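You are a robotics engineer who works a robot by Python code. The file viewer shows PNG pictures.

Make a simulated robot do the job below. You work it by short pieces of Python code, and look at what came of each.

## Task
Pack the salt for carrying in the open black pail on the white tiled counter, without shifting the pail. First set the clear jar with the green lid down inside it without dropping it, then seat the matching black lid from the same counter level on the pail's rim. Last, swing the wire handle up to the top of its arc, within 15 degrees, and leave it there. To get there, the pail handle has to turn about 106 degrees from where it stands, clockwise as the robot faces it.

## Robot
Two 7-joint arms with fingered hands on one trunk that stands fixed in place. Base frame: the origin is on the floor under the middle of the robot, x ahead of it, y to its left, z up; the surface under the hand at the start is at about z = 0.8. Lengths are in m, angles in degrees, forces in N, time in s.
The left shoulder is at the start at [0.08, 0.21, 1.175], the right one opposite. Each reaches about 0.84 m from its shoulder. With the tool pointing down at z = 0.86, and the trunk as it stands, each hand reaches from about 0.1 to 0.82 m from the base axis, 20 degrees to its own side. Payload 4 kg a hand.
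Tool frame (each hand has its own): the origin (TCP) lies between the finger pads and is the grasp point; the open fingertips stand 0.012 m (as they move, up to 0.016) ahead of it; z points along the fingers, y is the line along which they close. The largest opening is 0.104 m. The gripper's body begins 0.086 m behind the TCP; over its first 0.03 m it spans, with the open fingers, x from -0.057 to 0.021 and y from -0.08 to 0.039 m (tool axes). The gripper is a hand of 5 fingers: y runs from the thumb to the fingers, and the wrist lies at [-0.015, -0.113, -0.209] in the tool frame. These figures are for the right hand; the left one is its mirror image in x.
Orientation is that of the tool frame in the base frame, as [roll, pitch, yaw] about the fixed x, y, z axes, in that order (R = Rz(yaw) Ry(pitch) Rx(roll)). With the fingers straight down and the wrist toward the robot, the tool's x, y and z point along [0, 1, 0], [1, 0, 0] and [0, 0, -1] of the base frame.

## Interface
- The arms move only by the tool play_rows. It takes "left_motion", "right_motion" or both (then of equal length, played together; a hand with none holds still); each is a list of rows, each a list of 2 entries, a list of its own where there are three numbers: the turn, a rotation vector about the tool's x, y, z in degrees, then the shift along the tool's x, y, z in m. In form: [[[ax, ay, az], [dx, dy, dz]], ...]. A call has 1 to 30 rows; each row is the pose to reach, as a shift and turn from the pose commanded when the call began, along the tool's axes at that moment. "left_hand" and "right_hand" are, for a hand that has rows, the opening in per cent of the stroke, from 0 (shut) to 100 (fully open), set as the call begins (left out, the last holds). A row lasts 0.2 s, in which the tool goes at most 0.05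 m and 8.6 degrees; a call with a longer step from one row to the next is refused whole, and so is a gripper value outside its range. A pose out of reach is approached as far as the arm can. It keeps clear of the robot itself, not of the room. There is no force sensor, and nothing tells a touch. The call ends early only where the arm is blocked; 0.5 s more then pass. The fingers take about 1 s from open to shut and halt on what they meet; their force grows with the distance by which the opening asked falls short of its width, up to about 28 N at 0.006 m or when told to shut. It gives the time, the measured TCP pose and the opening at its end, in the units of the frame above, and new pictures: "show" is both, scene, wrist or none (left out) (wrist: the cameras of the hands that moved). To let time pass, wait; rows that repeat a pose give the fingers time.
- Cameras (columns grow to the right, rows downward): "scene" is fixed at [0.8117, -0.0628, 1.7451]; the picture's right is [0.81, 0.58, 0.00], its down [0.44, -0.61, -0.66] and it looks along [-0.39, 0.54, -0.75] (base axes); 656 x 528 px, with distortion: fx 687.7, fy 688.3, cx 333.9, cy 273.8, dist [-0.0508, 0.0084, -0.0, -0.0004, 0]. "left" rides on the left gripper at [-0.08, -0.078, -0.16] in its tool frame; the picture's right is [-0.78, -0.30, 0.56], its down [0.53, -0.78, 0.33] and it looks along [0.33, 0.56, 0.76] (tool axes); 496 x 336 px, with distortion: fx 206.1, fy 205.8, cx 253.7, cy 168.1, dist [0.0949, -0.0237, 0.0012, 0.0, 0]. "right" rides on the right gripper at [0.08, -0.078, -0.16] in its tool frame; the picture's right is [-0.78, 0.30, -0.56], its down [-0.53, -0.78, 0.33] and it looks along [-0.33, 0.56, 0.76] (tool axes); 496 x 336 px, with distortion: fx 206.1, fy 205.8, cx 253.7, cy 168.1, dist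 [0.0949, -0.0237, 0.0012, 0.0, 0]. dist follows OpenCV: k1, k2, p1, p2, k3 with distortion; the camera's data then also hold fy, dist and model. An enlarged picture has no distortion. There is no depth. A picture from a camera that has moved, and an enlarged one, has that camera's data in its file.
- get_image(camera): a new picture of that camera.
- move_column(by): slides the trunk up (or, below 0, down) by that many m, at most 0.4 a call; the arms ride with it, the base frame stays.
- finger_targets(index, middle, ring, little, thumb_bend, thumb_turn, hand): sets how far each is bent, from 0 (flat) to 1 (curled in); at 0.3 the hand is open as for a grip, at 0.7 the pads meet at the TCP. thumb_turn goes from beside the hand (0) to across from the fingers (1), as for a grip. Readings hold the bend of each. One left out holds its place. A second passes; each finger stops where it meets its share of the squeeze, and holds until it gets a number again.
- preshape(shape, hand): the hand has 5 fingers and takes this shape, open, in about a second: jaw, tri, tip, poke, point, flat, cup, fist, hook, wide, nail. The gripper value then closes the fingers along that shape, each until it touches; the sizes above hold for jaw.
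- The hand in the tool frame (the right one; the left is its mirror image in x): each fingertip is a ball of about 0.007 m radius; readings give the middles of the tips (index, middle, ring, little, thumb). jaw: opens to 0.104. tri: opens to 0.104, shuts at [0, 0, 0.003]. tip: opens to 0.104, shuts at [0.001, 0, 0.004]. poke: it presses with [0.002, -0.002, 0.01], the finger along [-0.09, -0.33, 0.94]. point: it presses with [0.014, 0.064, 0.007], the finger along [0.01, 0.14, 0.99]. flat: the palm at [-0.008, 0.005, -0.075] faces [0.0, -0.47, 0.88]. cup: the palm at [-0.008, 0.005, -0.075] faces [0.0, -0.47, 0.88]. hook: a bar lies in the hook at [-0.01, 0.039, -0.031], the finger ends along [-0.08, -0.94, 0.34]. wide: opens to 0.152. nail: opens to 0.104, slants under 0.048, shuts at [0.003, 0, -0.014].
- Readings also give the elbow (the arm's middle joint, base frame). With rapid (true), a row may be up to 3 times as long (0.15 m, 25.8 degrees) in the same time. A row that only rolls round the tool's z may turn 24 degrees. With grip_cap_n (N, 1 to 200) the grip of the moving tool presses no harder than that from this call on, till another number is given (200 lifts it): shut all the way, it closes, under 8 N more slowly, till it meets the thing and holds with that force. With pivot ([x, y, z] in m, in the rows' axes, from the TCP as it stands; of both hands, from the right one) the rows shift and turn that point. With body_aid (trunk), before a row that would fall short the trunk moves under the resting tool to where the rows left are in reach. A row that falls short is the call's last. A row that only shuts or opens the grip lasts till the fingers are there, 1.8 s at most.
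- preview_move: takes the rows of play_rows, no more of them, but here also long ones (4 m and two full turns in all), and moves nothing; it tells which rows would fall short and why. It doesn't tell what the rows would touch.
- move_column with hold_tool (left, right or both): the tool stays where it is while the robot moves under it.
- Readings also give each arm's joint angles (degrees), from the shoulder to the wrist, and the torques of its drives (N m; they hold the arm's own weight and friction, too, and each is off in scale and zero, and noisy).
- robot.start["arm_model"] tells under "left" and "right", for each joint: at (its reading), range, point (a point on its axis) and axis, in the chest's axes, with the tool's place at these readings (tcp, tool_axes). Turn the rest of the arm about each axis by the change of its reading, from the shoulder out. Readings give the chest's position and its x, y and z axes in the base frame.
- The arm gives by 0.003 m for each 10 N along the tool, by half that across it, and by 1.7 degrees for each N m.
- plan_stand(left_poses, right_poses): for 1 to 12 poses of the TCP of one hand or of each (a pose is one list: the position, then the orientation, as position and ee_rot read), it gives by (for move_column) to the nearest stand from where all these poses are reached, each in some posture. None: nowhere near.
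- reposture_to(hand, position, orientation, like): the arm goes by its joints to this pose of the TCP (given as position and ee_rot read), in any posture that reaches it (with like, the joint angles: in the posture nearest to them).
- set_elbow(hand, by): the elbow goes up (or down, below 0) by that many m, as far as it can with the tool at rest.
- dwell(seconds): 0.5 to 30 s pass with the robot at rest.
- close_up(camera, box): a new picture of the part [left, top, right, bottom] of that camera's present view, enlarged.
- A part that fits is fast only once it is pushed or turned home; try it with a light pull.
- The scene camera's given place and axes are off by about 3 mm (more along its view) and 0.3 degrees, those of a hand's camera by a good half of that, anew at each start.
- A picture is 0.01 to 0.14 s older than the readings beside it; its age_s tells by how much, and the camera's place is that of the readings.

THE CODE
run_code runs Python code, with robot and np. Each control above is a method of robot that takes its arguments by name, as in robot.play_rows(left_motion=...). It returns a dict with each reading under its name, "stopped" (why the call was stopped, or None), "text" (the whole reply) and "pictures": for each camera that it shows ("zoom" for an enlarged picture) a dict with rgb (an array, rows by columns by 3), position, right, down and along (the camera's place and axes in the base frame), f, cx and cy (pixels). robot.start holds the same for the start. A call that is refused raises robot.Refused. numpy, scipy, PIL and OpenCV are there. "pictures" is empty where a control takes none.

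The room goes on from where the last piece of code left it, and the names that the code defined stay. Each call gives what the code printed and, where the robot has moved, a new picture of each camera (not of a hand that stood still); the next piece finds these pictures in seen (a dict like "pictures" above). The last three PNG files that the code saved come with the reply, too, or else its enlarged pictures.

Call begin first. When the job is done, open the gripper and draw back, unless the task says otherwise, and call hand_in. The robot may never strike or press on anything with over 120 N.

Request:
begin()

```text
The code runs in /workdir/runs/start0.
clock: 0.0
left_position: [0.396, 0.4377, 1.2368]
left_ee_rot: [-179.9, 0.1, 90.0]
left_opening: 0.1036
left_shape: jaw
left_bend: [0.3, 0.3, 0.3, 0.3, 0.3, 0.97]
left_fingertips: [[-0.0057, 0.0575, 0.0022], [0.0108, 0.0587, 0.0039], [0.0281, 0.0607, 0.0004], [0.0428, 0.057, -0.019], [0.0, -0.06, 0.0019]]
left_joint angles: [75.3, 94.9, -28.2, 85.3, 82.4, -115.4, 7.2]
left_joint torques: [-0.45, 13.14, 3.52, -0.13, 0.02, 0.86, 0.04]
left_elbow: [0.1465, 0.506, 1.1818]
right_position: [0.5825, 0.0356, 1.2016]
right_ee_rot: [-179.8, 0.0, 90.0]
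right_opening: 0.1035
right_shape: jaw
right_bend: [0.3, 0.3, 0.3, 0.3, 0.3, 0.97]
right_fingertips: [[0.0063, 0.058, 0.0029], [-0.0111, 0.0587, 0.004], [-0.028, 0.059, 0.0002], [-0.0425, 0.0575, -0.0184], [-0.0002, -0.0598, 0.0018]]
right_joint angles: [-38.4, 90.2, 14.6, 57.2, -36.4, -108.5, 10.2]
right_joint torques: [-0.95, 12.91, -1.05, 3.78, -0.25, 1.08, 0.1]
right_elbow: [0.3131, -0.0227, 1.1559]
trunk travel left (down, up): [-0.55, 0.29]
chest position: [0.0028, 0.0018, 1.1762]
chest axes: [[1.0, 0.0, -0.0025], [0.0, 1.0, -0.0019], [0.0025, 0.0019, 1.0]]
at 0 s; pictures: scene, right, left
```

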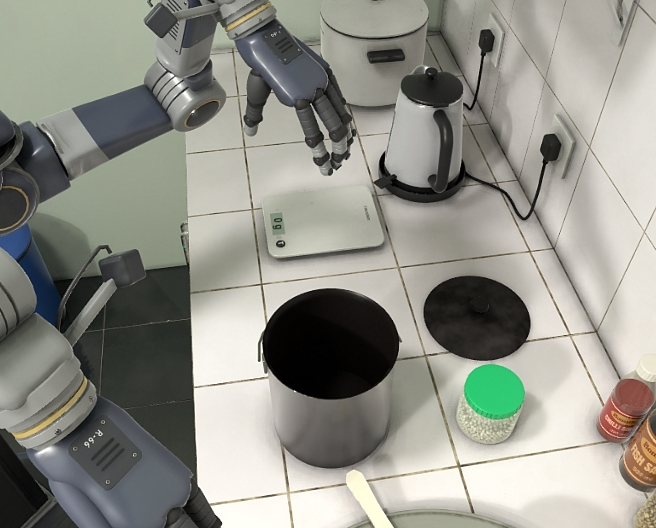

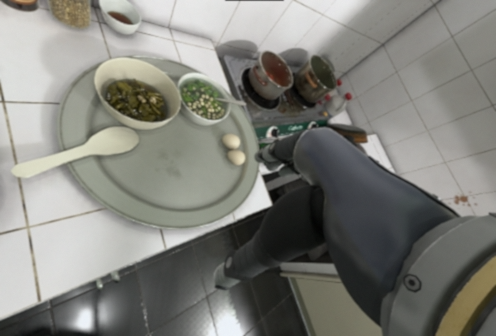

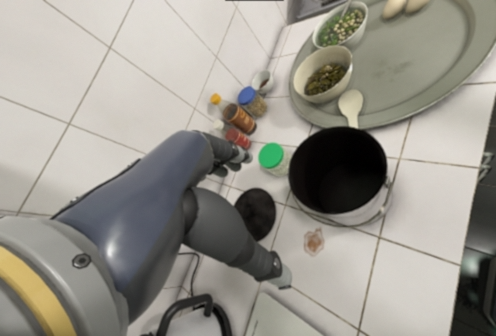

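```python
import numpy as np, cv2
from PIL import Image
print(robot.start.keys())
for k,v in robot.start['pictures'].items():
    print(k,{a:(b if a!='rgb' else b.shape) for a,b in v.items()})
print(robot.start['arm_model'])
r=robot.close_up(camera='scene',box=[230,260,430,480]); Z1=r['pictures']['zoom']; Image.fromarray(Z1['rgb']).save('a.png')
print({a:(b if a!='rgb' else b.shape) for a,b in Z1.items()})
r=robot.close_up(camera='scene',box=[400,260,600,460]); Z2=r['pictures']['zoom']; Image.fromarray(Z2['rgb']).save('b.png')
r=robot.close_up(camera='left',box=[220,110,420,260]); Z3=r['pictures']['zoom']; Image.fromarray(Z3['rgb']).save('c.png')
print({a:(b if a!='rgb' else b.shape) for a,b in Z3.items()})
```

```text
dict_keys(['stopped', 'text', 'clock', 'left_position', 'left_ee_rot', 'left_opening', 'left_shape', 'left_bend', 'left_fingertips', 'left_joint angles', 'left_joint torques', 'left_elbow', 'right_position', 'right_ee_rot', 'right_opening', 'right_shape', 'right_bend', 'right_fingertips', 'right_joint angles', 'right_joint torques', 'right_elbow', 'trunk travel left (down, up)', 'chest position', 'chest axes', 'pictures', 'arm_model'])
scene {'position': array([ 0.8117, -0.0628,  1.7451]), 'right': array([0.8115, 0.5844, 0.    ]), 'down': array([ 0.4383, -0.6085, -0.6615]), 'along': array([-0.3866,  0.5368, -0.7499]), 'f': 687.7, 'cx': 333.9, 'cy': 273.8, 'fy': 688.3, 'dist': array([-0.0508,  0.0084, -0.    , -0.0004,  0.    ]), 'model': 'radial', 'age_s': 0.114, 'rgb': (528, 656, 3)}
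right {'position': array([0.505 , 0.117 , 1.3607]), 'right': array([ 0.2976, -0.775 ,  0.5574]), 'down': array([-0.777 , -0.5359, -0.3304]), 'along': array([ 0.5548, -0.3347, -0.7617]), 'f': 206.1, 'cx': 253.7, 'cy': 168.1, 'fy': 205.8, 'dist': array([ 0.0949, -0.0237,  0.0012,  0.    ,  0.    ]), 'model': 'radial', 'age_s': 0.017, 'rgb': (336, 496, 3)}
left {'position': array([0.3189, 0.3571, 1.3973]), 'right': array([-0.2958, -0.7771, -0.5556]), 'down': array([-0.7778,  0.5335, -0.3321]), 'along': array([ 0.5544,  0.334 , -0.7623]), 'f': 206.1, 'cx': 253.7, 'cy': 168.1, 'fy': 205.8, 'dist': array([ 0.0949, -0.0237,  0.0012,  0.    ,  0.    ]), 'model': 'radial', 'age_s': 0.025, 'rgb': (336, 496, 3)}
{'left': {'at': [75.3, 94.92, -28.24, 85.26, 82.38, -115.37, 7.17], 'range': [[-107.0, 107.0], [-66.0, 124.0], [-147.0, 147.0], [2.0, 147.0], [-164.0, 164.0], [-115.0, 115.0], [-172.0, 172.0]], 'point': [[0.0769, 0.2076, 0.0707], [0.0771, 0.2077, 0.0007], [0.0998, 0.2944, 0.0086], [0.1441, 0.5007, 0.0096], [0.1836, 0.4701, 0.0941], [0.2765, 0.4468, 0.2741], [0.3188, 0.4469, 0.2183]], 'axis': [[-0.0025, -0.0019, 1.0], [0.9673, -0.2538, 0.0019], [-0.2527, -0.9635, -0.0883], [0.8636, -0.1834, -0.4697], [-0.4558, 0.1146, -0.8827], [-0.0993, -0.992, -0.0775], [-0.604, -0.0018, 0.797]], 'slides': [False, False, False, False, False, False, False], 'tcp': [0.3906, 0.4322, 0.0652], 'tool_axes': [[-0.0001, 1.0, 0.0022], [1.0, 0.0001, 0.0027], [0.0027, 0.0022, -1.0]]}, 'right': {'at': [-38.37, 90.24, 14.57, 57.24, -36.43, -108.51, 10.24], 'range': [[-107.0, 107.0], [-66.0, 124.0], [-147.0, 147.0], [2.0, 147.0], [-164.0, 164.0], [-115.0, 115.0], [-172.0, 172.0]], 'point': [[0.0769, -0.2124, 0.0699], [0.0771, -0.2123, -0.0001], [0.1476, -0.1564, 0.0005], [0.3092, -0.022, -0.0173], [0.3506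, -0.0187, 0.0716], [0.4629, 0.0152, 0.2384], [0.5053, 0.0154, 0.1827]], 'axis': [[0.0025, 0.0019, -1.0], [0.6207, -0.784, 0.0], [0.784, 0.6207, 0.0073], [0.6022, -0.7577, -0.2516], [0.5509, 0.1663, 0.8179], [0.1413, -0.9844, 0.1049], [0.6051, 0.002, -0.7962]], 'slides': [False, False, False, False, False, False, False], 'tcp': [0.5773, 0.0308, 0.0297], 'tool_axes': [[0.0002, 1.0, 0.0027], [1.0, -0.0002, 0.0041], [0.0041, 0.0027, -1.0]]}}
{'position': array([ 0.8117, -0.0628,  1.7451]), 'right': array([0.8115, 0.5844, 0.    ]), 'down': array([ 0.4383, -0.6085, -0.6615]), 'along': array([-0.3866,  0.5368, -0.7499]), 'f': 1641.5, 'cx': 337.1, 'cy': 32.8, 'age_s': 0.114, 'rgb': (527, 656, 3)}
{'position': array([0.3189, 0.3571, 1.3973]), 'right': array([-0.2958, -0.7771, -0.5556]), 'down': array([-0.7778,  0.5335, -0.3321]), 'along': array([ 0.5544,  0.334 , -0.7623]), 'f': 461.0, 'cx': 108.2, 'cy': 129.0, 'age_s': 0.025, 'rgb': (331, 496, 3)}
at 0 s; pictures: a.png, b.png, c.png
```

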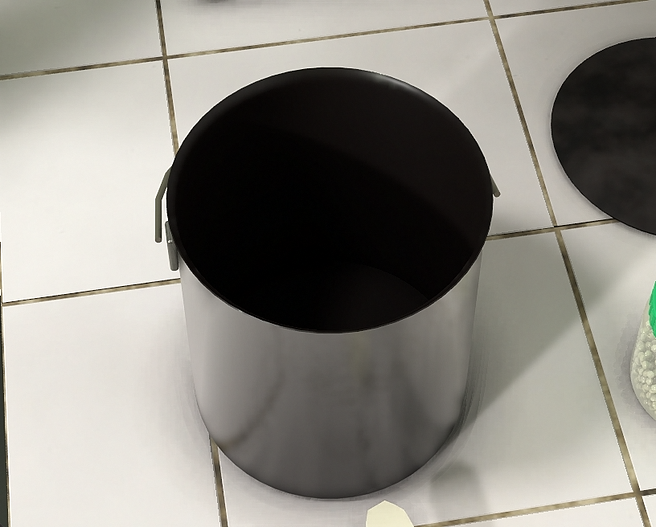

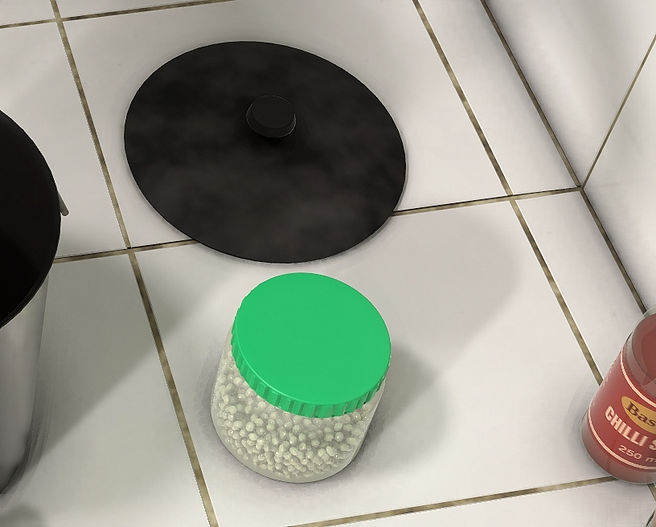

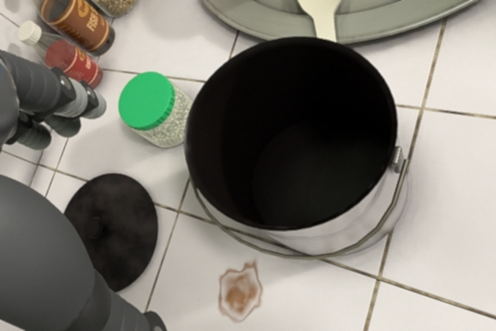

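```python
from scipy.spatial.transform import Rotation as Rot
from scipy.optimize import least_squares
def Kd(c):
    return np.array([[c['f'],0,c['cx']],[0,c.get('fy',c['f']),c['cy']],[0,0,1.]]), np.array(c['dist'],float) if 'dist' in c else np.zeros(5)
def Rc(c):
    R=np.stack([c['right'],c['down'],c['along']],1); u,s,vt=np.linalg.svd(R); return u@vt
def ray(c,uv):
    K,d=Kd(c); p=cv2.undistortPoints(np.array(uv,float).reshape(-1,1,2),K,d).reshape(-1,2)
    v=np.c_[p,np.ones(len(p))]@Rc(c).T
    return v/np.linalg.norm(v,axis=1,keepdims=True)
def proj(c,P):
    K,d=Kd(c); P=(np.array(P,float).reshape(-1,3)-c['position'])@Rc(c)
    return cv2.projectPoints(P,np.zeros(3),np.zeros(3),K,d)[0].reshape(-1,2)
def onz(c,uv,z):
    v=ray(c,uv); t=(z-c['position'][2])/v[:,2]; return c['position']+v*t[:,None]
def tri(*obs):
    A=np.zeros((3,3));b=np.zeros(3)
    for c,uv in obs:
        v=ray(c,uv)[0];M=np.eye(3)-np.outer(v,v);A+=M;b+=M@c['position']
    P=np.linalg.solve(A,b)
    return P,[float(np.linalg.norm(np.cross(ray(c,uv)[0],P-c['position']))) for c,uv in obs]
np.set_printoptions(precision=4,suppress=True,linewidth=150)
S0=robot.start['pictures']['scene'];L0=robot.start['pictures']['left'];R0=robot.start['pictures']['right']
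print('jar lid',tri((Z2,(311,338)),(Z3,(146,99))))
print('tile',tri((Z2,(130,249)),(Z3,(179,211))))
print('tile',tri((Z1,(178,281)),(Z3,(379,278))))
print('knob',tri((Z2,(271,110)),(Z3,(93,229))))
def circfit(obs,x0):
    def res(x):
        out=[]
        for c,pts in obs:
            P=onz(c,pts,x[2]); out+=list(np.linalg.norm(P[:,:2]-x[:2],axis=1)-x[3])
        return np.array(out)
    s=least_squares(res,x0); return s.x,np.abs(s.fun).max()
print('rim',circfit([(Z1,[(330,67),(167,200),(493,200),(330,333),(215,110),(450,112),(210,288),(450,288)]),(Z3,[(300,37),(185,145),(397,122),(275,230),(225,65),(370,65),(355,203),(210,205)])],[0.5,0.35,0.95,0.08]))
print('lid',circfit([(Z2,[(245,41),(124,138),(408,165),(285,263),(150,78),(360,82),(380,227),(170,222)]),(Z3,[(112,173),(158,225),(120,291),(68,207)])],[0.5,0.5,0.8,0.08]))
print('jarlid',circfit([(Z2,[(303,273),(233,330),(391,345),(320,403)]),(Z3,[(150,71),(119,103),(140,129),(174,97)])],[0.6,0.4,0.9,0.04]))
```

```text
jar lid (array([0.6908, 0.5063, 0.8916]), [0.0024255363315769628, 0.002425536331577198])
tile (array([0.5571, 0.5542, 0.8095]), [0.0037004002798716015, 0.0037004002798716753])
tile (array([0.3768, 0.3737, 0.8075]), [0.00981999236503656, 0.009819992365036613])
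knob (array([0.5847, 0.6755, 0.8462]), [0.0023499171969290486, 0.002349917196929303])
rim (array([0.4978, 0.3731, 1.005 , 0.0892]), np.float64(0.005012354038931036))
lid (array([0.6103, 0.5741, 0.9369, 0.0833]), np.float64(0.07269175269379892))
jarlid (array([-186.3606, -440.6666,    1.4778,  478.8607]), np.float64(0.010762139173095875))
at 0 s; pictures: none, as the robot has not moved
```

```python
def rect(c,z,x0,x1,y0,y1,s=1000,grid=0.05):
    # image: up=+x, left=+y
    xs=np.arange(x1,x0,-1/s);ys=np.arange(y1,y0,-1/s)
    X,Y=np.meshgrid(xs,ys,indexing='ij');P=np.stack([X,Y,np.full_like(X,z)],-1).reshape(-1,3)
    uv=proj(c,P).reshape(X.shape+(2,)).astype(np.float32)
    Pc=((P-c['position'])@Rc(c)).reshape(X.shape+(3,))
    bad=(Pc[...,2]<=0)|(np.linalg.norm(Pc[...,:2],axis=-1)>1.7*Pc[...,2]); uv[bad]=-10
    im=cv2.remap(c['rgb'],uv[...,0],uv[...,1],cv2.INTER_CUBIC)
    if grid:
        for x in np.arange(np.ceil(x0/grid)*grid,x1,grid):
            r=int((x1-x)*s);cv2.line(im,(0,r),(8,r),(255,0,0));cv2.putText(im,'%.2f'%x,(10,r+3),0,0.35,(255,0,0))
            for y in np.arange(np.ceil(y0/grid)*grid,y1,grid):
                cv2.circle(im,(int((y1-y)*s),r),1,(255,0,0),-1)
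        for y in np.arange(np.ceil(y0/grid)*grid,y1,grid):
            q=int((y1-y)*s);cv2.putText(im,'%.2f'%y,(q-12,10),0,0.35,(0,0,255))
    return im
a=rect(S0,0.8,0.1,1.0,0.0,1.0,800);b=rect(L0,0.8,0.1,1.0,0,1.0,800)
Image.fromarray(a).save('a.png');Image.fromarray(b).save('b.png');Image.fromarray(((a.astype(int)+b)//2).astype(np.uint8)).save('c.png')
```

```text
at 0 s; pictures: a.png, b.png, c.png
```

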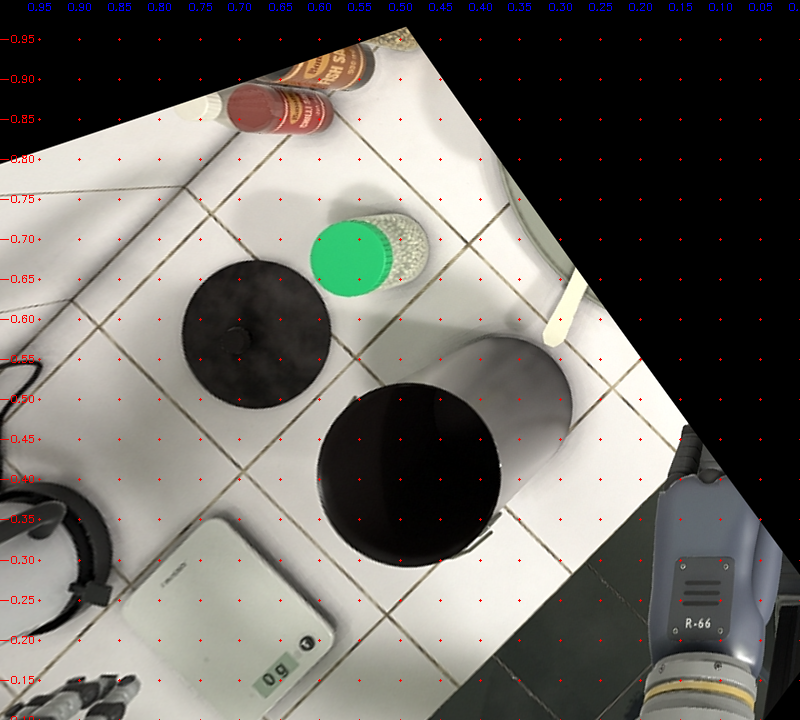

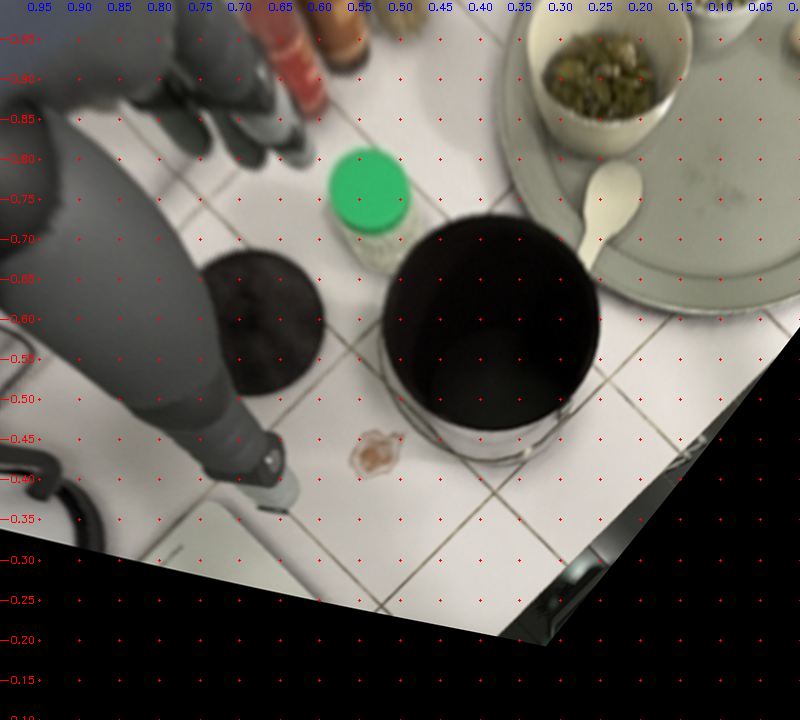

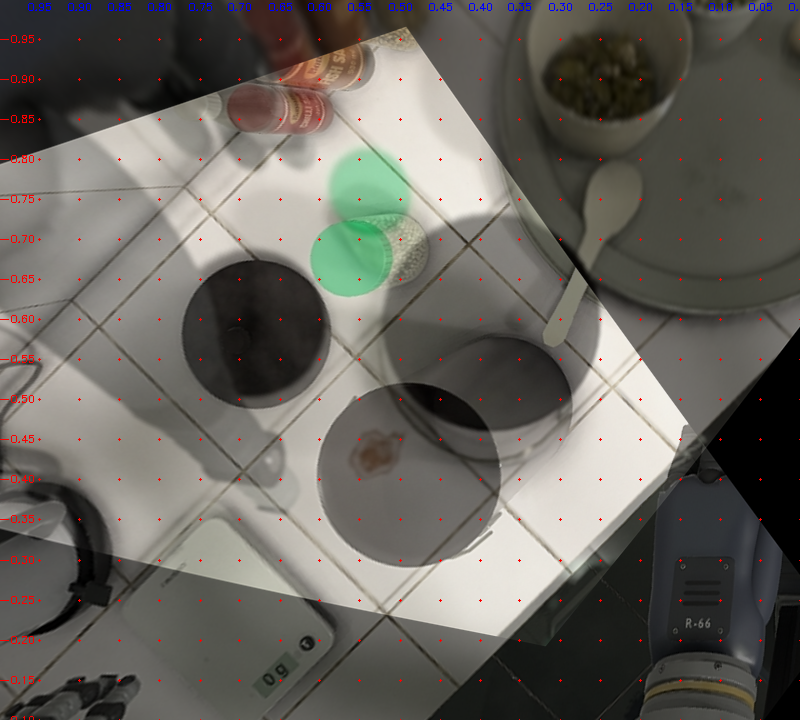

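```python
def Rm(rpy): return Rot.from_euler('xyz',rpy,degrees=True).as_matrix()
def rpy(R): return Rot.from_matrix(R).as_euler('xyz',degrees=True)
def Rdown(az,tilt=0,side=0):
    # az: heading of tool y (deg from base x); tilt>0: fingers lean forward (toward tool y)
    return Rm([180,0,90+az])@Rot.from_euler('x',-tilt,degrees=True).as_matrix()@Rot.from_euler('y',side,degrees=True).as_matrix()
last=robot.start
CMD={h:(np.array(last[h+'_position'],float),Rm(last[h+'_ee_rot'])) for h in ('left','right')}
def meas(h,r=None):
    r=r or last; return np.array(r[h+'_position'],float),Rm(r[h+'_ee_rot'])
def sync(h): CMD[h]=meas(h)
def rows_for(h,poses):
    p0,R0=CMD[h]
    return [[list(map(float,np.degrees(Rot.from_matrix(R0.T@R).as_rotvec()))),list(map(float,R0.T@(np.array(p)-p0)))] for p,R in poses]
def interp(a,b,step=0.03,ang=6):
    pa,Ra=a;pb,Rb=b;pb=np.array(pb,float)
    rv=Rot.from_matrix(Ra.T@Rb).as_rotvec()
    n=max(1,int(np.ceil(max(np.linalg.norm(pb-pa)/step,np.degrees(np.linalg.norm(rv))/ang)-1e-9)))
    return [(pa+(pb-pa)*i/n,Ra@Rot.from_rotvec(rv*i/n).as_matrix()) for i in range(1,n+1)]
def rep(h,r=None):
    r=r or last
    p,R=meas(h,r);pc,Rcm=CMD[h]
    print(h,'t=%.1f'%r['clock'],'p',p,'rot',r[h+'_ee_rot'],'err mm',np.round((p-pc)*1000,1),'deg',np.round(np.degrees(Rot.from_matrix(Rcm.T@R).as_rotvec()),2),'open',r[h+'_opening'],'stopped',r['stopped'])
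    print('   q',r[h+'_joint angles'],'tau',r[h+'_joint torques'],'elbow',r[h+'_elbow'])
def play(h,poses,hand=None,quiet=False,**kw):
    global last
    for i in range(0,len(poses),30):
        ch=poses[i:i+30]; a={h+'_motion':rows_for(h,ch)}
        if hand is not None: a[h+'_hand']=hand
        last=robot.play_rows(**a,**kw)
        CMD[h]=(np.array(ch[-1][0],float),ch[-1][1])
        if last['stopped'] or np.linalg.norm(meas(h)[0]-CMD[h][0])>0.008:
            print('!!',last['text']); return last
    if not quiet: rep(h)
    return last
def go(h,p=None,R=None,step=0.03,ang=6,**kw):
    p=CMD[h][0] if p is None else p; R=CMD[h][1] if R is None else R
    return play(h,interp(CMD[h],(p,R),step,ang),**kw)
def prev(h,poses):
    r=robot.preview_move(**{h+'_motion':rows_for(h,poses)}); print(r['text']); return r
print(Rdown(0,10))
prev('left',[([0.45,0.42,1.15],Rdown(20)),([0.69,0.506,1.1],Rdown(26)),([0.69,0.506,0.885],Rdown(26))])
prev('left',[([0.45,0.42,1.15],Rdown(20)),([0.588,0.675,1.1],Rdown(42)),([0.588,0.675,0.83],Rdown(42))])
prev('left',[([0.497,0.373,1.15],Rdown(20)),([0.497,0.373,0.88],Rdown(20))])
print(robot.plan_stand(left_poses=[[0.69,0.506,0.885,180,0,116],[0.69,0.506,1.12,180,0,116],[0.497,0.373,1.13,180,0,116],[0.497,0.373,0.88,180,0,116],[0.588,0.675,0.83,180,0,132]])['text'])
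```

```text
[[ 0.      0.9848  0.1736]
 [ 1.     -0.     -0.    ]
 [ 0.      0.1736 -0.9848]]
every row is in reach
left fingertips at the last pose, as now bent (base frame): [[0.744, 0.524, 0.883], [0.738, 0.54, 0.882], [0.731, 0.556, 0.886], [0.722, 0.568, 0.905], [0.637, 0.479, 0.884]]
every row is in reach
left fingertips at the last pose, as now bent (base frame): [[0.635, 0.708, 0.828], [0.624, 0.721, 0.827], [0.613, 0.734, 0.831], [0.601, 0.744, 0.85], [0.544, 0.634, 0.829]]
every row is in reach
left fingertips at the last pose, as now bent (base frame): [[0.553, 0.386, 0.878], [0.548, 0.402, 0.877], [0.543, 0.418, 0.881], [0.535, 0.431, 0.9], [0.441, 0.351, 0.878]]
by: None
at 0 s; pictures: scene
```

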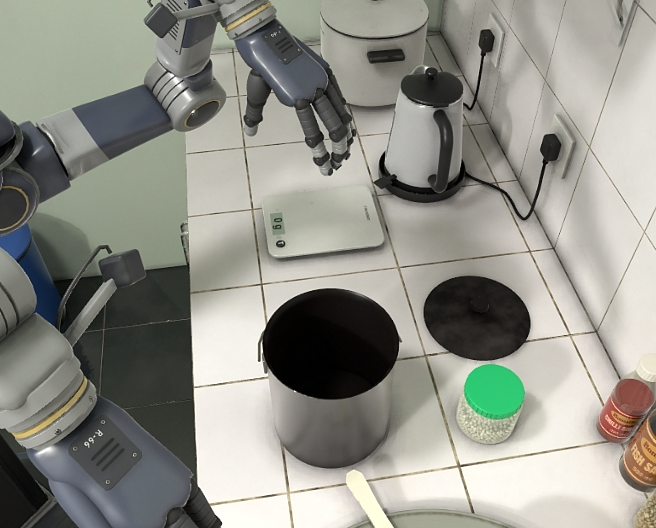

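```python
V={}
def snap(name,cam,box=None):
    r=robot.get_image(camera=cam) if box is None else robot.close_up(camera=cam,box=box)
    c=r['pictures'][cam if box is None else 'zoom']; V[name]=c; return c
def save(c,fn,scale=1):
    im=c['rgb'] if isinstance(c,dict) else c
    if scale!=1: im=cv2.resize(im,None,fx=scale,fy=scale,interpolation=cv2.INTER_CUBIC)
    Image.fromarray(im).save(fn)
def zoomat(name,cam,P,half=60,fn=None,full=None):
    c=full or snap('_t',cam); u,v=proj(c,P)[0]; H,W=c['rgb'].shape[:2]
    hw=half;hh=half*H/W
    u=min(max(u,hw),W-hw);v=min(max(v,hh),H-hh)
    z=snap(name,cam,[int(u-hw),int(v-hh),int(u+hw),int(v+hh)])
    if fn: save(z,fn)
    return z
go('left',[0.36,0.56,1.08],Rdown(0))
c=snap('L1','left')
zoomat('L1p','left',[0.497,0.39,0.95],120,'a.png',c)
zoomat('L1j','left',[0.69,0.506,0.86],45,'b.png',c)
```

```text
left t=2.5 p [0.3599 0.5574 1.0808] rot [-179.8, 0.1, 90.0] err mm [-0.1 -2.6  0.8] deg [ 0.2 -0.1  0. ] open 0.1036 stopped None
   q [94.3, 74.4, -42.9, 85.4, 79.3, -98.7, -19.1] tau [-0.08, 14.49, 4.64, 1.89, 0.46, 0.75, 0.05] elbow [0.0443, 0.4926, 1.0827]
at 2 s; pictures: scene, left, a.png, b.png
```

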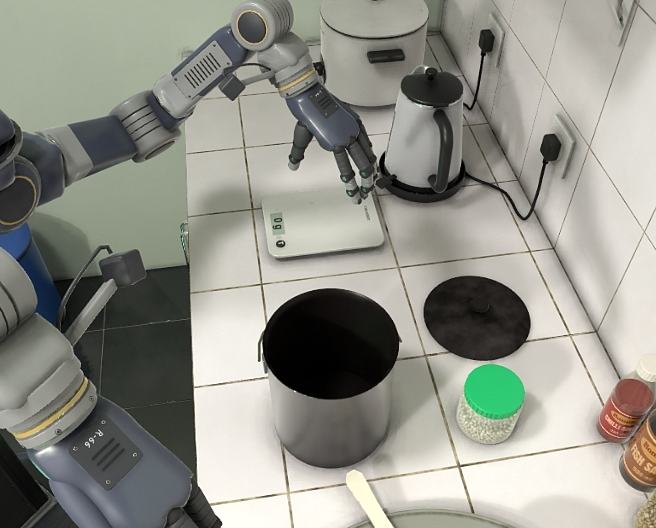

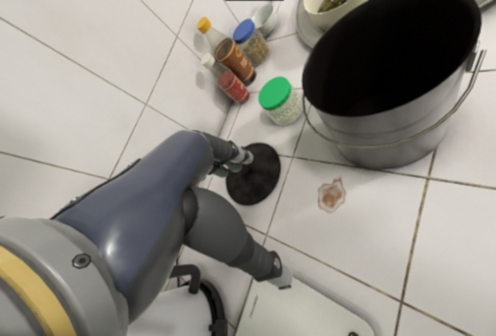

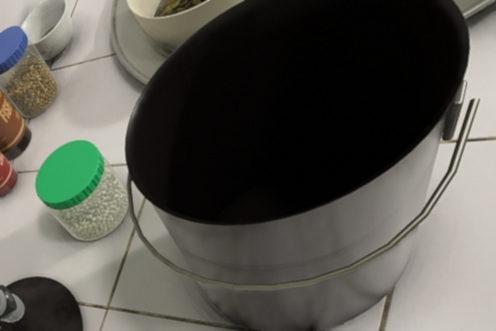

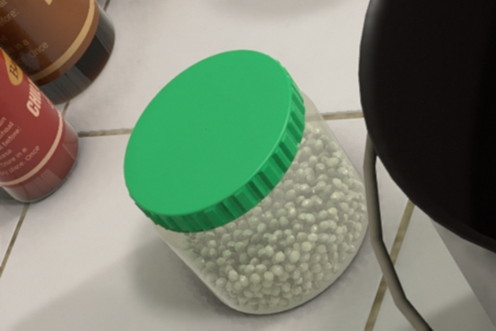

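```python
go('left',[0.38,0.50,1.12],Rdown(-15))
c=snap('L2','left')
zoomat('L2p','left',[0.497,0.385,0.98],150,'a.png',c)
go('left',[0.52,0.62,1.06],Rdown(10))
c=snap('L3','left')
zoomat('L3j','left',[0.69,0.506,0.86],55,'b.png',c)
go('left',[0.44,0.70,1.03],Rdown(35))
c=snap('L4','left')
zoomat('L4l','left',[0.588,0.675,0.82],80,'c.png',c)
```

```text
left t=3.6 p [0.3801 0.4983 1.1206] rot [-179.9, -0.3, 74.9] err mm [ 0.1 -1.7  0.6] deg [0.1 0.3 0.1] open 0.1036 stopped None
   q [88.4, 80.2, -40.3, 85.8, 88.8, -103.7, -21.3] tau [-0.37, 14.15, 4.19, 0.92, 0.45, 0.86, 0.06] elbow [0.0785, 0.5032, 1.1057]
left t=5.4 p [0.5191 0.6183 1.0613] rot [-179.9, 0.1, 100.2] err mm [-0.9 -1.7  1.3] deg [ 0.1 -0.1 -0.2] open 0.1036 stopped None
   q [70.5, 83.6, -48.4, 51.4, 67.9, -81.3, -17.7] tau [0.15, 16.97, 3.87, 3.12, 0.27, 0.91, 0.03] elbow [0.1649, 0.4982, 1.1302]
left t=7.0 p [0.4396 0.6983 1.0317] rot [179.8, 0.1, 125.0] err mm [-0.4 -1.7  1.7] deg [-0.2 -0.1 -0. ] open 0.1036 stopped None
   q [81.8, 79.5, -51.1, 57.4, 57.9, -77.7, -0.4] tau [0.07, 16.84, 4.44, 3.18, 0.14, 0.81, -0.04] elbow [0.1073, 0.4995, 1.1032]
at 7 s; pictures: scene, left, a.png, b.png, c.png
```

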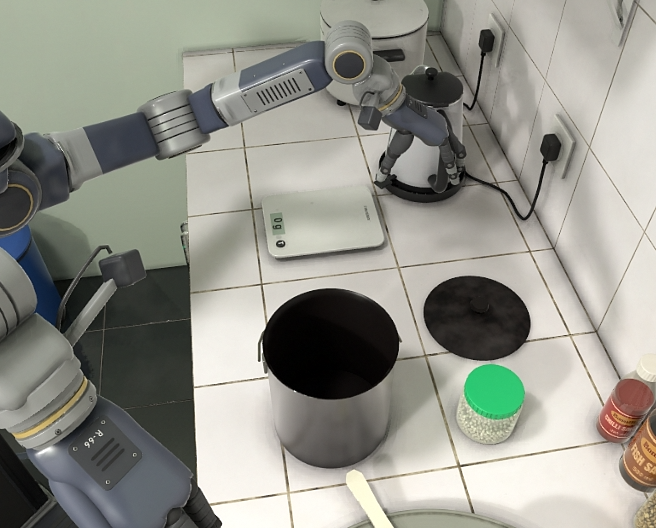

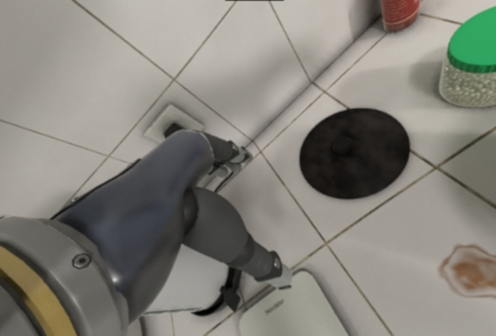

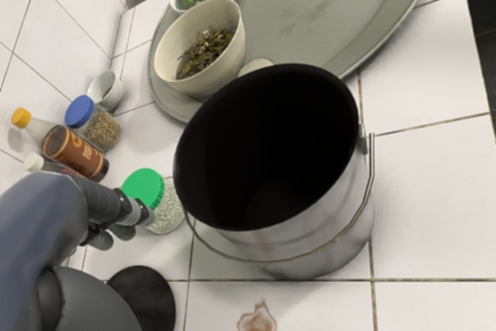

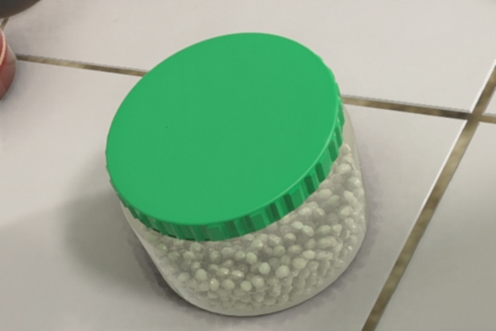

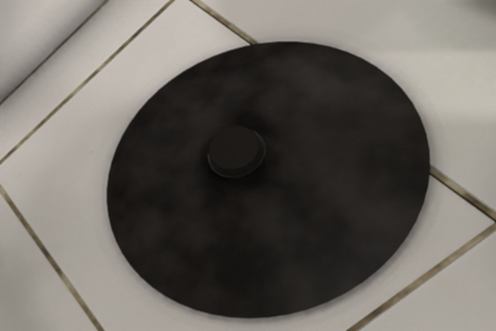

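```python
from scipy.ndimage import map_coordinates, gaussian_filter
def circ(x,n=90,a0=0,a1=360):
    t=np.radians(np.linspace(a0,a1,n,endpoint=(a1-a0)<360));return np.c_[x[0]+x[3]*np.cos(t),x[1]+x[3]*np.sin(t),np.full(n,x[2])]
def edges(c,x,w=8,feat='dark',n=120,thr=6):
    im=c['rgb'].astype(float)
    g=im.mean(2) if feat=='dark' else -(im[...,1]-0.5*(im[...,0]+im[...,2]))
    g=gaussian_filter(g,0.7)
    uv=proj(c,circ(x,n));uo=proj(c,circ([x[0],x[1],x[2],x[3]*1.02],n));t=np.roll(uv,-1,0)-np.roll(uv,1,0)
    nn=np.c_[t[:,1],-t[:,0]];nn/=np.linalg.norm(nn,axis=1,keepdims=True);nn*=np.sign(((uo-uv)*nn).sum(1))[:,None]
    s=np.arange(-w,w+.01,0.25);out=[]
    for p,q in zip(uv,nn):
        P=p+s[:,None]*q
        if P.min()<1 or P[:,0].max()>g.shape[1]-2 or P[:,1].max()>g.shape[0]-2: continue
        v=map_coordinates(g,[P[:,1],P[:,0]],order=3);d=np.gradient(v)*4;i=d.argmax()
        if d[i]>thr and 0<i<len(s)-1: out.append(P[i])
    return np.array(out)
def cfit(obs,x0,fix=None):
    x0=np.array(x0,float);free=[i for i in range(4) if not fix or i not in fix]
    def res(y):
        x=x0.copy();x[free]=y;out=[]
        for c,pts in obs:
            v=ray(c,pts);P=circ(x,720)-c['position'];D=np.linalg.norm(P,axis=1)
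            Q=onz(c,pts,x[2]);dr=np.linalg.norm(Q[:,:2]-x[:2],axis=1)-x[3]
            Qc=Q.copy();Qc[:,:2]=x[:2]+(Q[:,:2]-x[:2])/np.linalg.norm(Q[:,:2]-x[:2],axis=1,keepdims=True)*x[3]
            tg=np.c_[-(Qc[:,1]-x[1]),Qc[:,0]-x[0],np.zeros(len(Q))];m=np.cross(v,tg);m/=np.linalg.norm(m,axis=1,keepdims=True)
            out+=list(np.sign(dr)*np.abs(((Q-Qc)*m).sum(1)))
        return np.array(out)*1000
    s=least_squares(res,x0[free],loss='soft_l1',f_scale=0.5,x_scale=0.01);x=x0.copy();x[free]=s.x
    return x,np.median(np.abs(s.fun))
def draw(c,curves,fn=None,scale=1,pts=None):
    im=cv2.resize(c['rgb'],None,fx=scale,fy=scale,interpolation=cv2.INTER_CUBIC) if scale!=1 else c['rgb'].copy()
    for C in curves:
        for u in proj(c,C):
            if np.abs(u).max()<5000: cv2.circle(im,(int(round((u[0]+.5)*scale-.5)),int(round((u[1]+.5)*scale-.5))),1,(255,0,0),-1)
    if fn: save(im,fn)
    return im
x=np.array([0.4978,0.3731,1.005,0.0892])
for w in (14,8,4):
    obs=[(c,edges(c,x,w)) for c in (V['L1p'],V['L2p'],Z3,Z1)]
    x,e=cfit(obs,x);print('rim all',x,e,[len(o[1]) for o in obs])
print('rim hand only',cfit(obs[:3],x)); RIM=cfit(obs[:3],x)[0]
for o in obs: print('  single',cfit([o],RIM,fix=[2]))
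x=np.array([0.69,0.506,0.893,0.043])
jo=[(V['L1j'],[(245,50),(200,60),(150,101),(126,150),(133,195),(175,216),(230,198),(272,160),(291,115),(284,70)]),
    (V['L3j'],[(245,32),(180,48),(125,100),(106,155),(125,203),(190,224),(260,206),(316,160),(335,108),(313,57)]),
    (Z2,[(303,273),(233,330),(391,350),(320,403)])]
print('jar hand',cfit(jo[:2],x),'all',cfit(jo,x));JAR=cfit(jo[:2],x)[0]
x=np.array([0.588,0.675,0.81,0.09])
for w in (14,8,4):
    obs=[(c,edges(c,x,w)) for c in (V['L4l'],V['L1'],V['L3'],Z2)]
    x,e=cfit(obs,x);print('lid all',x,e,[len(o[1]) for o in obs])
print('lid hand',cfit(obs[:3],x));LID=cfit(obs[:3],x)[0]
for o in obs: print('  single',cfit([o],LID,fix=[2]))
print('knob',tri((V['L4l'],(234,146)),(Z2,(271,108))))
draw(V['L1p'],[circ(RIM),circ(JAR)],'a.png',2);draw(V['L3j'],[circ(JAR)],'b.png',2);save(V['L3'],'c.png',2)
```

```text
rim all [0.5006 0.3765 1.0031 0.0903] 1.1576143409847188 [78, 120, 120, 119]
rim all [0.5022 0.3769 1.0017 0.0906] 0.6542958653403991 [88, 119, 119, 55]
rim all [0.5031 0.3768 1.0005 0.0908] 0.4067768992663051 [88, 119, 117, 25]
rim hand only (array([0.504 , 0.3766, 0.9992, 0.0912]), np.float64(0.34939493659080983))
  single (array([0.5029, 0.3759, 0.9992, 0.0912]), np.float64(0.0693020333953337))
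  single (array([0.5047, 0.377 , 0.9992, 0.0912]), np.float64(0.08846392725769793))
  single (array([0.504 , 0.3767, 0.9992, 0.0911]), np.float64(0.08886043532719284))
  single (array([0.4988, 0.3767, 0.9992, 0.0912]), np.float64(0.7069930648870474))
jar hand (array([0.7043, 0.5135, 0.8792, 0.0434]), np.float64(0.5247964245317636)) all (array([0.697 , 0.5133, 0.8863, 0.0426]), np.float64(0.8303523087476583))
lid all [0.5915 0.6824 0.8057 0.0916] 1.317422249512748 [98, 118, 120, 120]
lid all [0.5935 0.684  0.803  0.0921] 0.6408507851378973 [120, 112, 120, 52]
lid all [0.5945 0.6846 0.8014 0.0925] 0.6191545917206558 [120, 110, 120, 23]
lid hand (array([0.5958, 0.6853, 0.799 , 0.0929]), np.float64(0.40698950654467797))
  single (array([0.5948, 0.6856, 0.799 , 0.0935]), np.float64(0.05302173244020361))
  single (array([0.5959, 0.6857, 0.799 , 0.0926]), np.float64(0.279670280892367))
  single (array([0.5963, 0.685 , 0.799 , 0.0928]), np.float64(0.12621827908738026))
  single (array([0.5857, 0.6823, 0.799 , 0.0933]), np.float64(0.37885994869054457))
knob (array([0.586 , 0.6779, 0.8476]), [0.00458882872611957, 0.004588828726119768])
at 7 s; pictures: a.png, b.png, c.png
```

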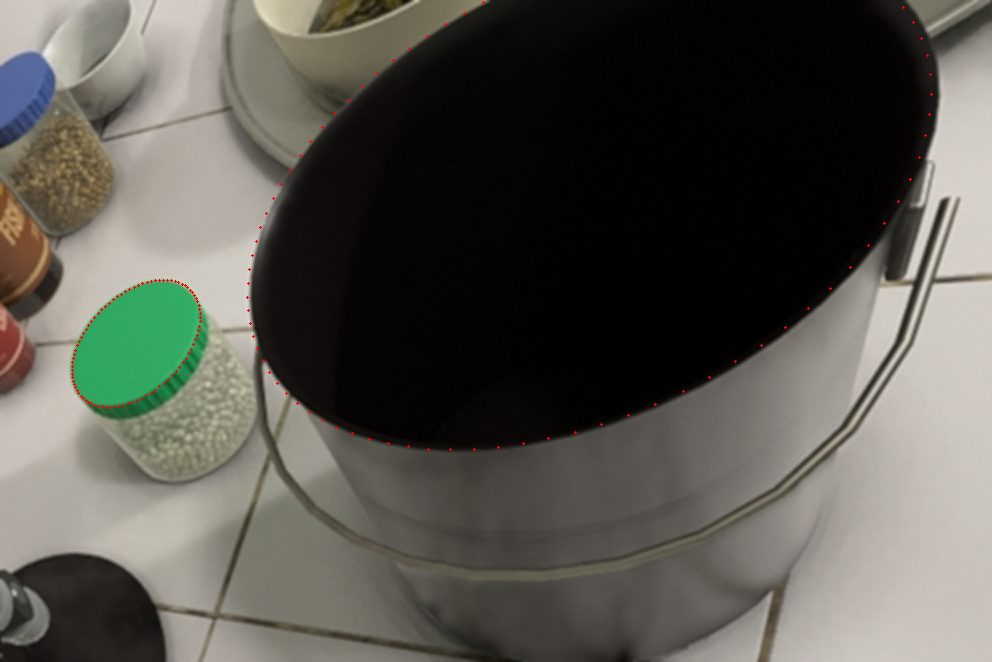

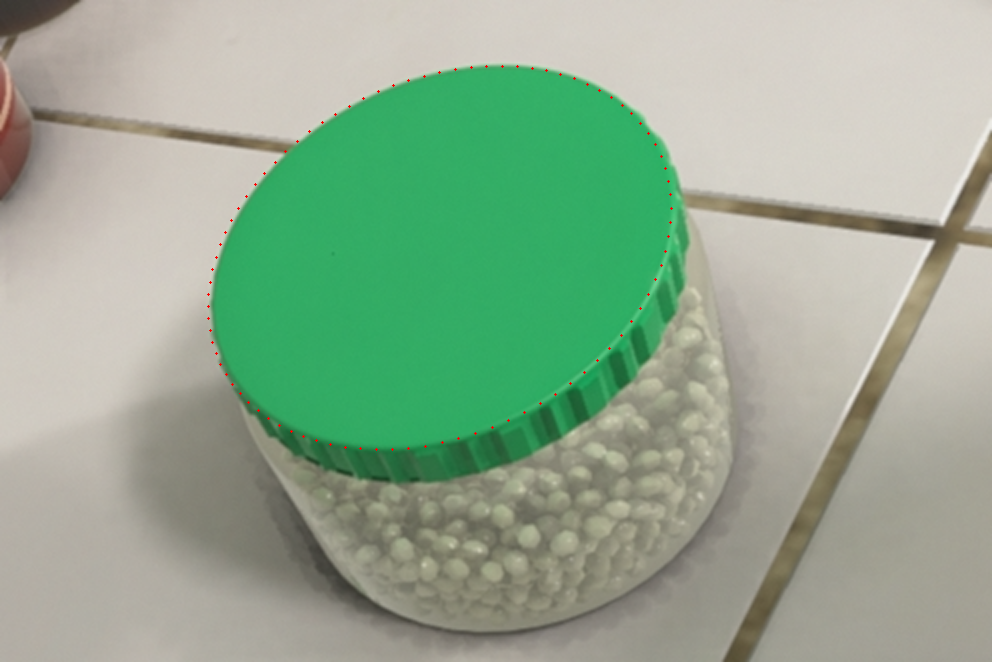

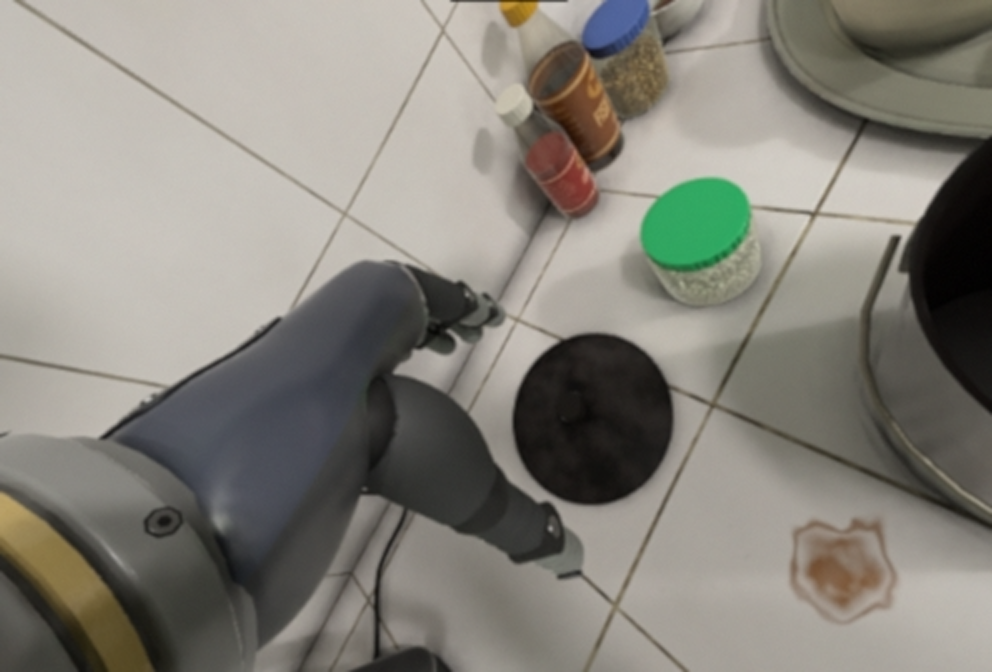

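```python
r=prev('right',interp(CMD['right'],([0.52,0.09,1.10],Rdown(75))))
if 'every row' in r['text']:
    go('right',[0.52,0.09,1.10],Rdown(75))
    c=snap('R1','right')
    zoomat('R1p','right',[0.50,0.375,0.94],100,'a.png',c)
    snap('S1','scene')
```

```text
every row is in reach
right fingertips at the last pose, as now bent (base frame): [[0.529, 0.146, 1.097], [0.546, 0.143, 1.096], [0.562, 0.138, 1.1], [0.576, 0.132, 1.12], [0.505, 0.032, 1.098]]
right t=10.7 p [0.5199 0.0903 1.1003] rot [179.9, 0.1, 164.9] err mm [-0.1  0.3  0.3] deg [-0.1 -0.1  0.1] open 0.1035 stopped None
   q [-38.1, 76.8, 26.2, 66.6, 1.9, -115.6, -48.2] tau [-0.85, 13.33, -1.2, 4.08, 0.38, 0.59, 0.12] elbow [0.3, -0.0251, 1.0864]
at 11 s; pictures: scene, right, a.png
```

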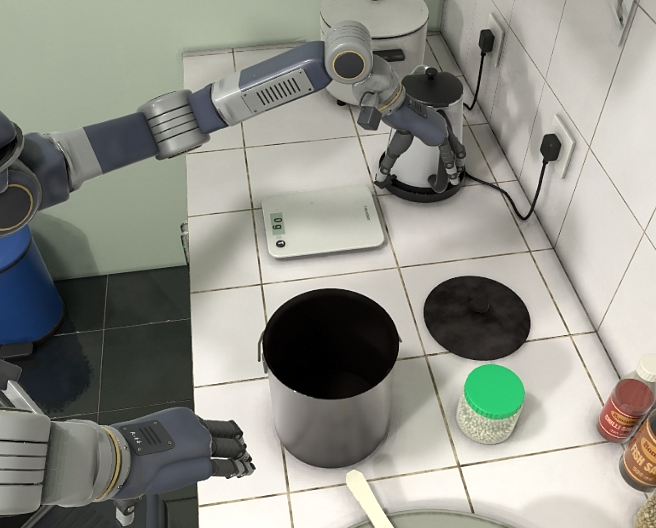

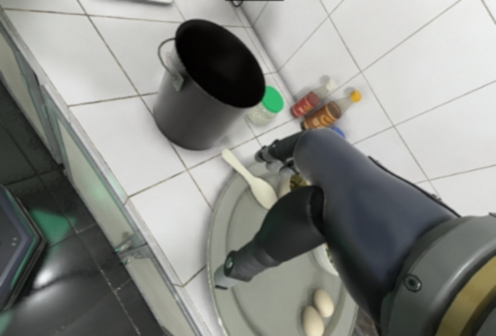

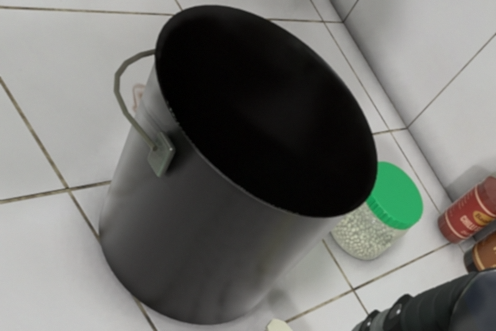

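```python
V['L0']=L0;V['S0']=S0;V['R0']=R0;V['Z1']=Z1;V['Z2']=Z2;V['Z3']=Z3
XC={'A':(0.555,0.553),'B':(0.41,0.695),'C':(0.695,0.415),'D':(0.38,0.385),'E':(0.24,0.52),'F':(0.515,0.24),'G':(0.73,0.735),'H':(0.59,0.875),'I':(0.87,0.595),'J':(0.265,0.835)}
def crossing(c,xy,z=0.8):
    g=gaussian_filter(c['rgb'].astype(float)[...,2],0.5);H,W=g.shape
    xy=np.array(xy,float)
    for rng in (0.02,0.008):
        lines=[]
        for ang in (45,135):
            d=np.array([np.cos(np.radians(ang)),np.sin(np.radians(ang))]);n=np.array([-d[1],d[0]]);pts=[]
            for t in list(np.arange(-0.07,-0.011,0.003))+list(np.arange(0.012,0.07,0.003)):
                s=np.arange(-rng-0.006,rng+0.006,0.0005);P=np.c_[xy+t*d+s[:,None]*n,np.full(len(s),z)]
                Pc=(P-c['position'])@Rc(c)
                if (np.linalg.norm(Pc[:,:2],axis=1)>1.6*Pc[:,2]).any(): continue
                uv=proj(c,P)
                if uv.min()<1 or uv[:,0].max()>W-2 or uv[:,1].max()>H-2: continue
                v=map_coordinates(g,[uv[:,1],uv[:,0]],order=3)
                k=12;r=np.minimum(v[:-2*k],v[2*k:])-v[k:-k];i=r.argmax()
                if r[i]>10 and min(v[i],v[i+2*k])>100 and abs(v[i]-v[i+2*k])<20:
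                    w=np.clip(np.linspace(v[i],v[i+2*k],2*k+1)-v[i:i+2*k+1],0,None)**2;pts.append((t,(s[i:i+2*k+1]*w).sum()/w.sum()))
            if len(pts)<10: return None
            pts=np.array(pts);m=np.abs(pts[:,1]-np.median(pts[:,1]))<0.003
            if m.sum()<10: return None
            sl=np.clip(np.polyfit(pts[m,0],pts[m,1],1)[0],-0.03,0.03)
            o=np.median(pts[m,1]-sl*pts[m,0]);lines.append((n,o))
        xy=xy+sum(n*o for n,o in lines)
    return xy
OB=[]
for vn in ['S0','S1','L0','L1','L2','L3','L4','R0','R1']:
    s=vn+': '
    for k,xy in XC.items():
        q=crossing(V[vn],xy)
        if q is not None: OB.append((vn,k,proj(V[vn],[q[0],q[1],0.8])[0])); s+=' %s(%.4f,%.4f)'%(k,*q)
    print(s)
```

```text
S0:  A(0.5529,0.5559) B(0.4110,0.6965) C(0.6948,0.4147) E(0.2320,0.5172) F(0.5157,0.2353) G(0.7330,0.7367) H(0.5917,0.8773)
S1:  A(0.5529,0.5559) B(0.4110,0.6964) C(0.6948,0.4147) E(0.2320,0.5171) F(0.5157,0.2353) G(0.7330,0.7367) H(0.5918,0.8775)
L0:  A(0.5648,0.5621) D(0.3845,0.3821) E(0.2431,0.5240) F(0.5259,0.2409) G(0.7469,0.7437)
L1:  A(0.5624,0.5621) B(0.4214,0.7031) D(0.3826,0.3827) E(0.2417,0.5240)
L2:  A(0.5641,0.5621) D(0.3843,0.3828) E(0.2429,0.5241) H(0.6038,0.8847)
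L3:  A(0.5641,0.5618) B(0.4234,0.7027) C(0.7049,0.4198) G(0.7454,0.7418)
L4:  A(0.5626,0.5632) B(0.4216,0.7043) G(0.7440,0.7436) H(0.6034,0.8853)
R0:  F(0.5235,0.2414)
R1:  B(0.4194,0.7005) C(0.7016,0.4178) D(0.3817,0.3803) E(0.2410,0.5213) F(0.5226,0.2391)
at 11 s; pictures: none, as the robot has not moved
```

```python
CAMOF=lambda n:{'S':'scene','L':'left','R':'right'}[n[0]]
def corr(c,x):
    R=Rc(c);R2=R@Rot.from_rotvec(np.radians(x[3:6])).as_matrix();d=dict(c)
    d['position']=c['position']+R@x[:3]/1000;d['right'],d['down'],d['along']=R2.T;return d
V['S0p']=Z1;V['S0l']=Z2;V['L0p']=Z3
CO=[]
for n in ('L1p','L2p','L0p','R1p','S0p'):
    x=RIM.copy()
    for w in (14,6,3):
        e=edges(V[n],x,w,thr=8);x,er=cfit([(V[n],e)],x,fix=[2])
    print(n,x,er,len(e));
    if n in('R1p','S0p'):
        P=onz(V[n],e,x[2]);e=e[np.abs(np.linalg.norm(P[:,:2]-x[:2],axis=1)-x[3])<0.001]
    CO.append((n,'rim',e[::4]))
for n in ('L4l','L1','L3','S0l'):
    x=LID.copy()
    for w in (14,6,3):
        e=edges(V[n],x,w,thr=8);x,er=cfit([(V[n],e)],x,fix=[2])
    P=onz(V[n],e,x[2]);e=e[np.abs(np.linalg.norm(P[:,:2]-x[:2],axis=1)-x[3])<0.001]
    print(n,x,er,len(e));CO.append((n,'lid',e[::4]))
CO+=[('L1j','jar',np.array(jo[0][1],float)),('L3j','jar',np.array(jo[1][1],float)),('S0l','jar',np.array(jo[2][1],float))]
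def cres(c,pts,x):
    v=ray(c,pts);Q=onz(c,pts,x[2]);rr=np.linalg.norm(Q[:,:2]-x[:2],axis=1);Qc=Q.copy();Qc[:,:2]=x[:2]+(Q[:,:2]-x[:2])/rr[:,None]*x[3]
    tg=np.c_[-(Qc[:,1]-x[1]),Qc[:,0]-x[0],np.zeros(len(Q))];m=np.cross(v,tg);m/=np.linalg.norm(m,axis=1,keepdims=True)
    return np.sign(rr-x[3])*np.abs(((Q-Qc)*m).sum(1))*1000
views=['L0','L1','L2','L3','L4','R0','R1'];keys=sorted({o[1] for o in OB})
def unpack(y):
    cam={'scene':y[:6],'left':y[6:12],'right':y[12:18]};i=18
    pv={v:y[i+6*j:i+6*j+6] for j,v in enumerate(views)};i+=6*len(views)
    z0=0.8+y[i]/1000;i+=1
    X={k:np.r_[np.array(XC[k])+y[i+2*j:i+2*j+2]/1000,z0] for j,k in enumerate(keys)};i+=2*len(keys)
    C={'rim':RIM+y[i:i+4]/1000,'lid':LID+y[i+4:i+8]/1000,'jar':JAR+y[i+8:i+12]/1000}
    return cam,pv,z0,X,C
def res(y):
    cam,pv,z0,X,C=unpack(y);out=[y[:3]/3,y[3:6]/0.3,y[6:9]/1.7,y[9:12]/0.17,y[12:15]/1.7,y[15:18]/0.17]
    for v in views: out+=[pv[v][:3]/0.5,pv[v][3:]/0.1]
    cc=lambda n:corr(V[n],cam[CAMOF(n)]+pv.get(n[:2],0))
    for n,k,uv in OB:
        if n=='S1':continue
        out.append((proj(cc(n),X[k])[0]-uv)/0.25)
    for n,k,e in CO: out.append(cres(cc(n),e,C[k])/(0.8 if k!='jar' else 0.6))
    return np.concatenate(out)
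s=least_squares(res,np.zeros(18+6*len(views)+1+2*len(keys)+12),loss='soft_l1',max_nfev=25)
CAL,PV,Z0,XX,CC=unpack(s.x);print(CAL,Z0,CC,np.sqrt(np.mean(s.fun**2)))
sd=np.sqrt(np.diag(np.linalg.inv(s.jac.T@s.jac)));print(sd[-12:],sd[18+6*len(views)])
print(PV)
```

```text
L1p [0.5029 0.3759 0.9992 0.0912] 0.06270750387691451 86
L2p [0.5048 0.377  0.9992 0.0911] 0.029821010278481136 116
L0p [0.504  0.3766 0.9992 0.0911] 0.03671673294104914 112
R1p [0.502  0.3785 0.9992 0.091 ] 0.21885379066950855 120
S0p [0.4925 0.3729 0.9992 0.091 ] 0.036533924208999 118
L4l [0.5948 0.6856 0.799  0.0935] 0.005466472651921639 120
L1 [0.5959 0.6857 0.799  0.0927] 0.053054272636877356 96
L3 [0.5964 0.6849 0.799  0.0928] 0.0008310385070565045 120
S0l [0.5829 0.6806 0.799  0.0932] 0.16568239299829707 120
{'scene': array([ 3.333 ,  1.0569, -0.4902, -0.0104,  0.4005,  0.0494]), 'left': array([ 0.4129, -0.5676, -0.8112, -0.0917,  0.0303, -0.0175]), 'right': array([-0.1923,  0.4804,  0.1925,  0.0377,  0.1275,  0.0196])} 0.7991581972001315 {'rim': array([0.5021, 0.3761, 1.0013, 0.0906]), 'lid': array([0.5943, 0.6841, 0.8012, 0.0928]), 'jar': array([0.6989, 0.5132, 0.8849, 0.0428])} 0.5055627380174185
[0.8745 0.875  1.4447 0.1909 1.1974 1.2489 1.7897 0.2463 1.2413 1.118  1.7427 0.254 ] 1.7504636504408273
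{'L0': array([-0.1378,  0.0942,  0.2436, -0.0433,  0.0271, -0.0044]), 'L1': array([-0.3108, -0.2213,  0.0484,  0.0307, -0.0229, -0.0946]), 'L2': array([ 0.4091, -0.0291, -0.2123,  0.0489,  0.0355,  0.0433]), 'L3': array([-0.049 ,  0.2634, -0.5602, -0.0699, -0.0592,  0.0622]), 'L4': array([ 0.1732, -0.1468,  0.2704, -0.0042,  0.0247, -0.0263]), 'R0': array([ 0.025 ,  0.0104,  0.0226, -0.0012,  0.0134, -0.0047]), 'R1': array([-0.0416,  0.0296, -0.006 ,  0.0141,  0.0226,  0.0116])}
at 11 s; pictures: none, as the robot has not moved
```

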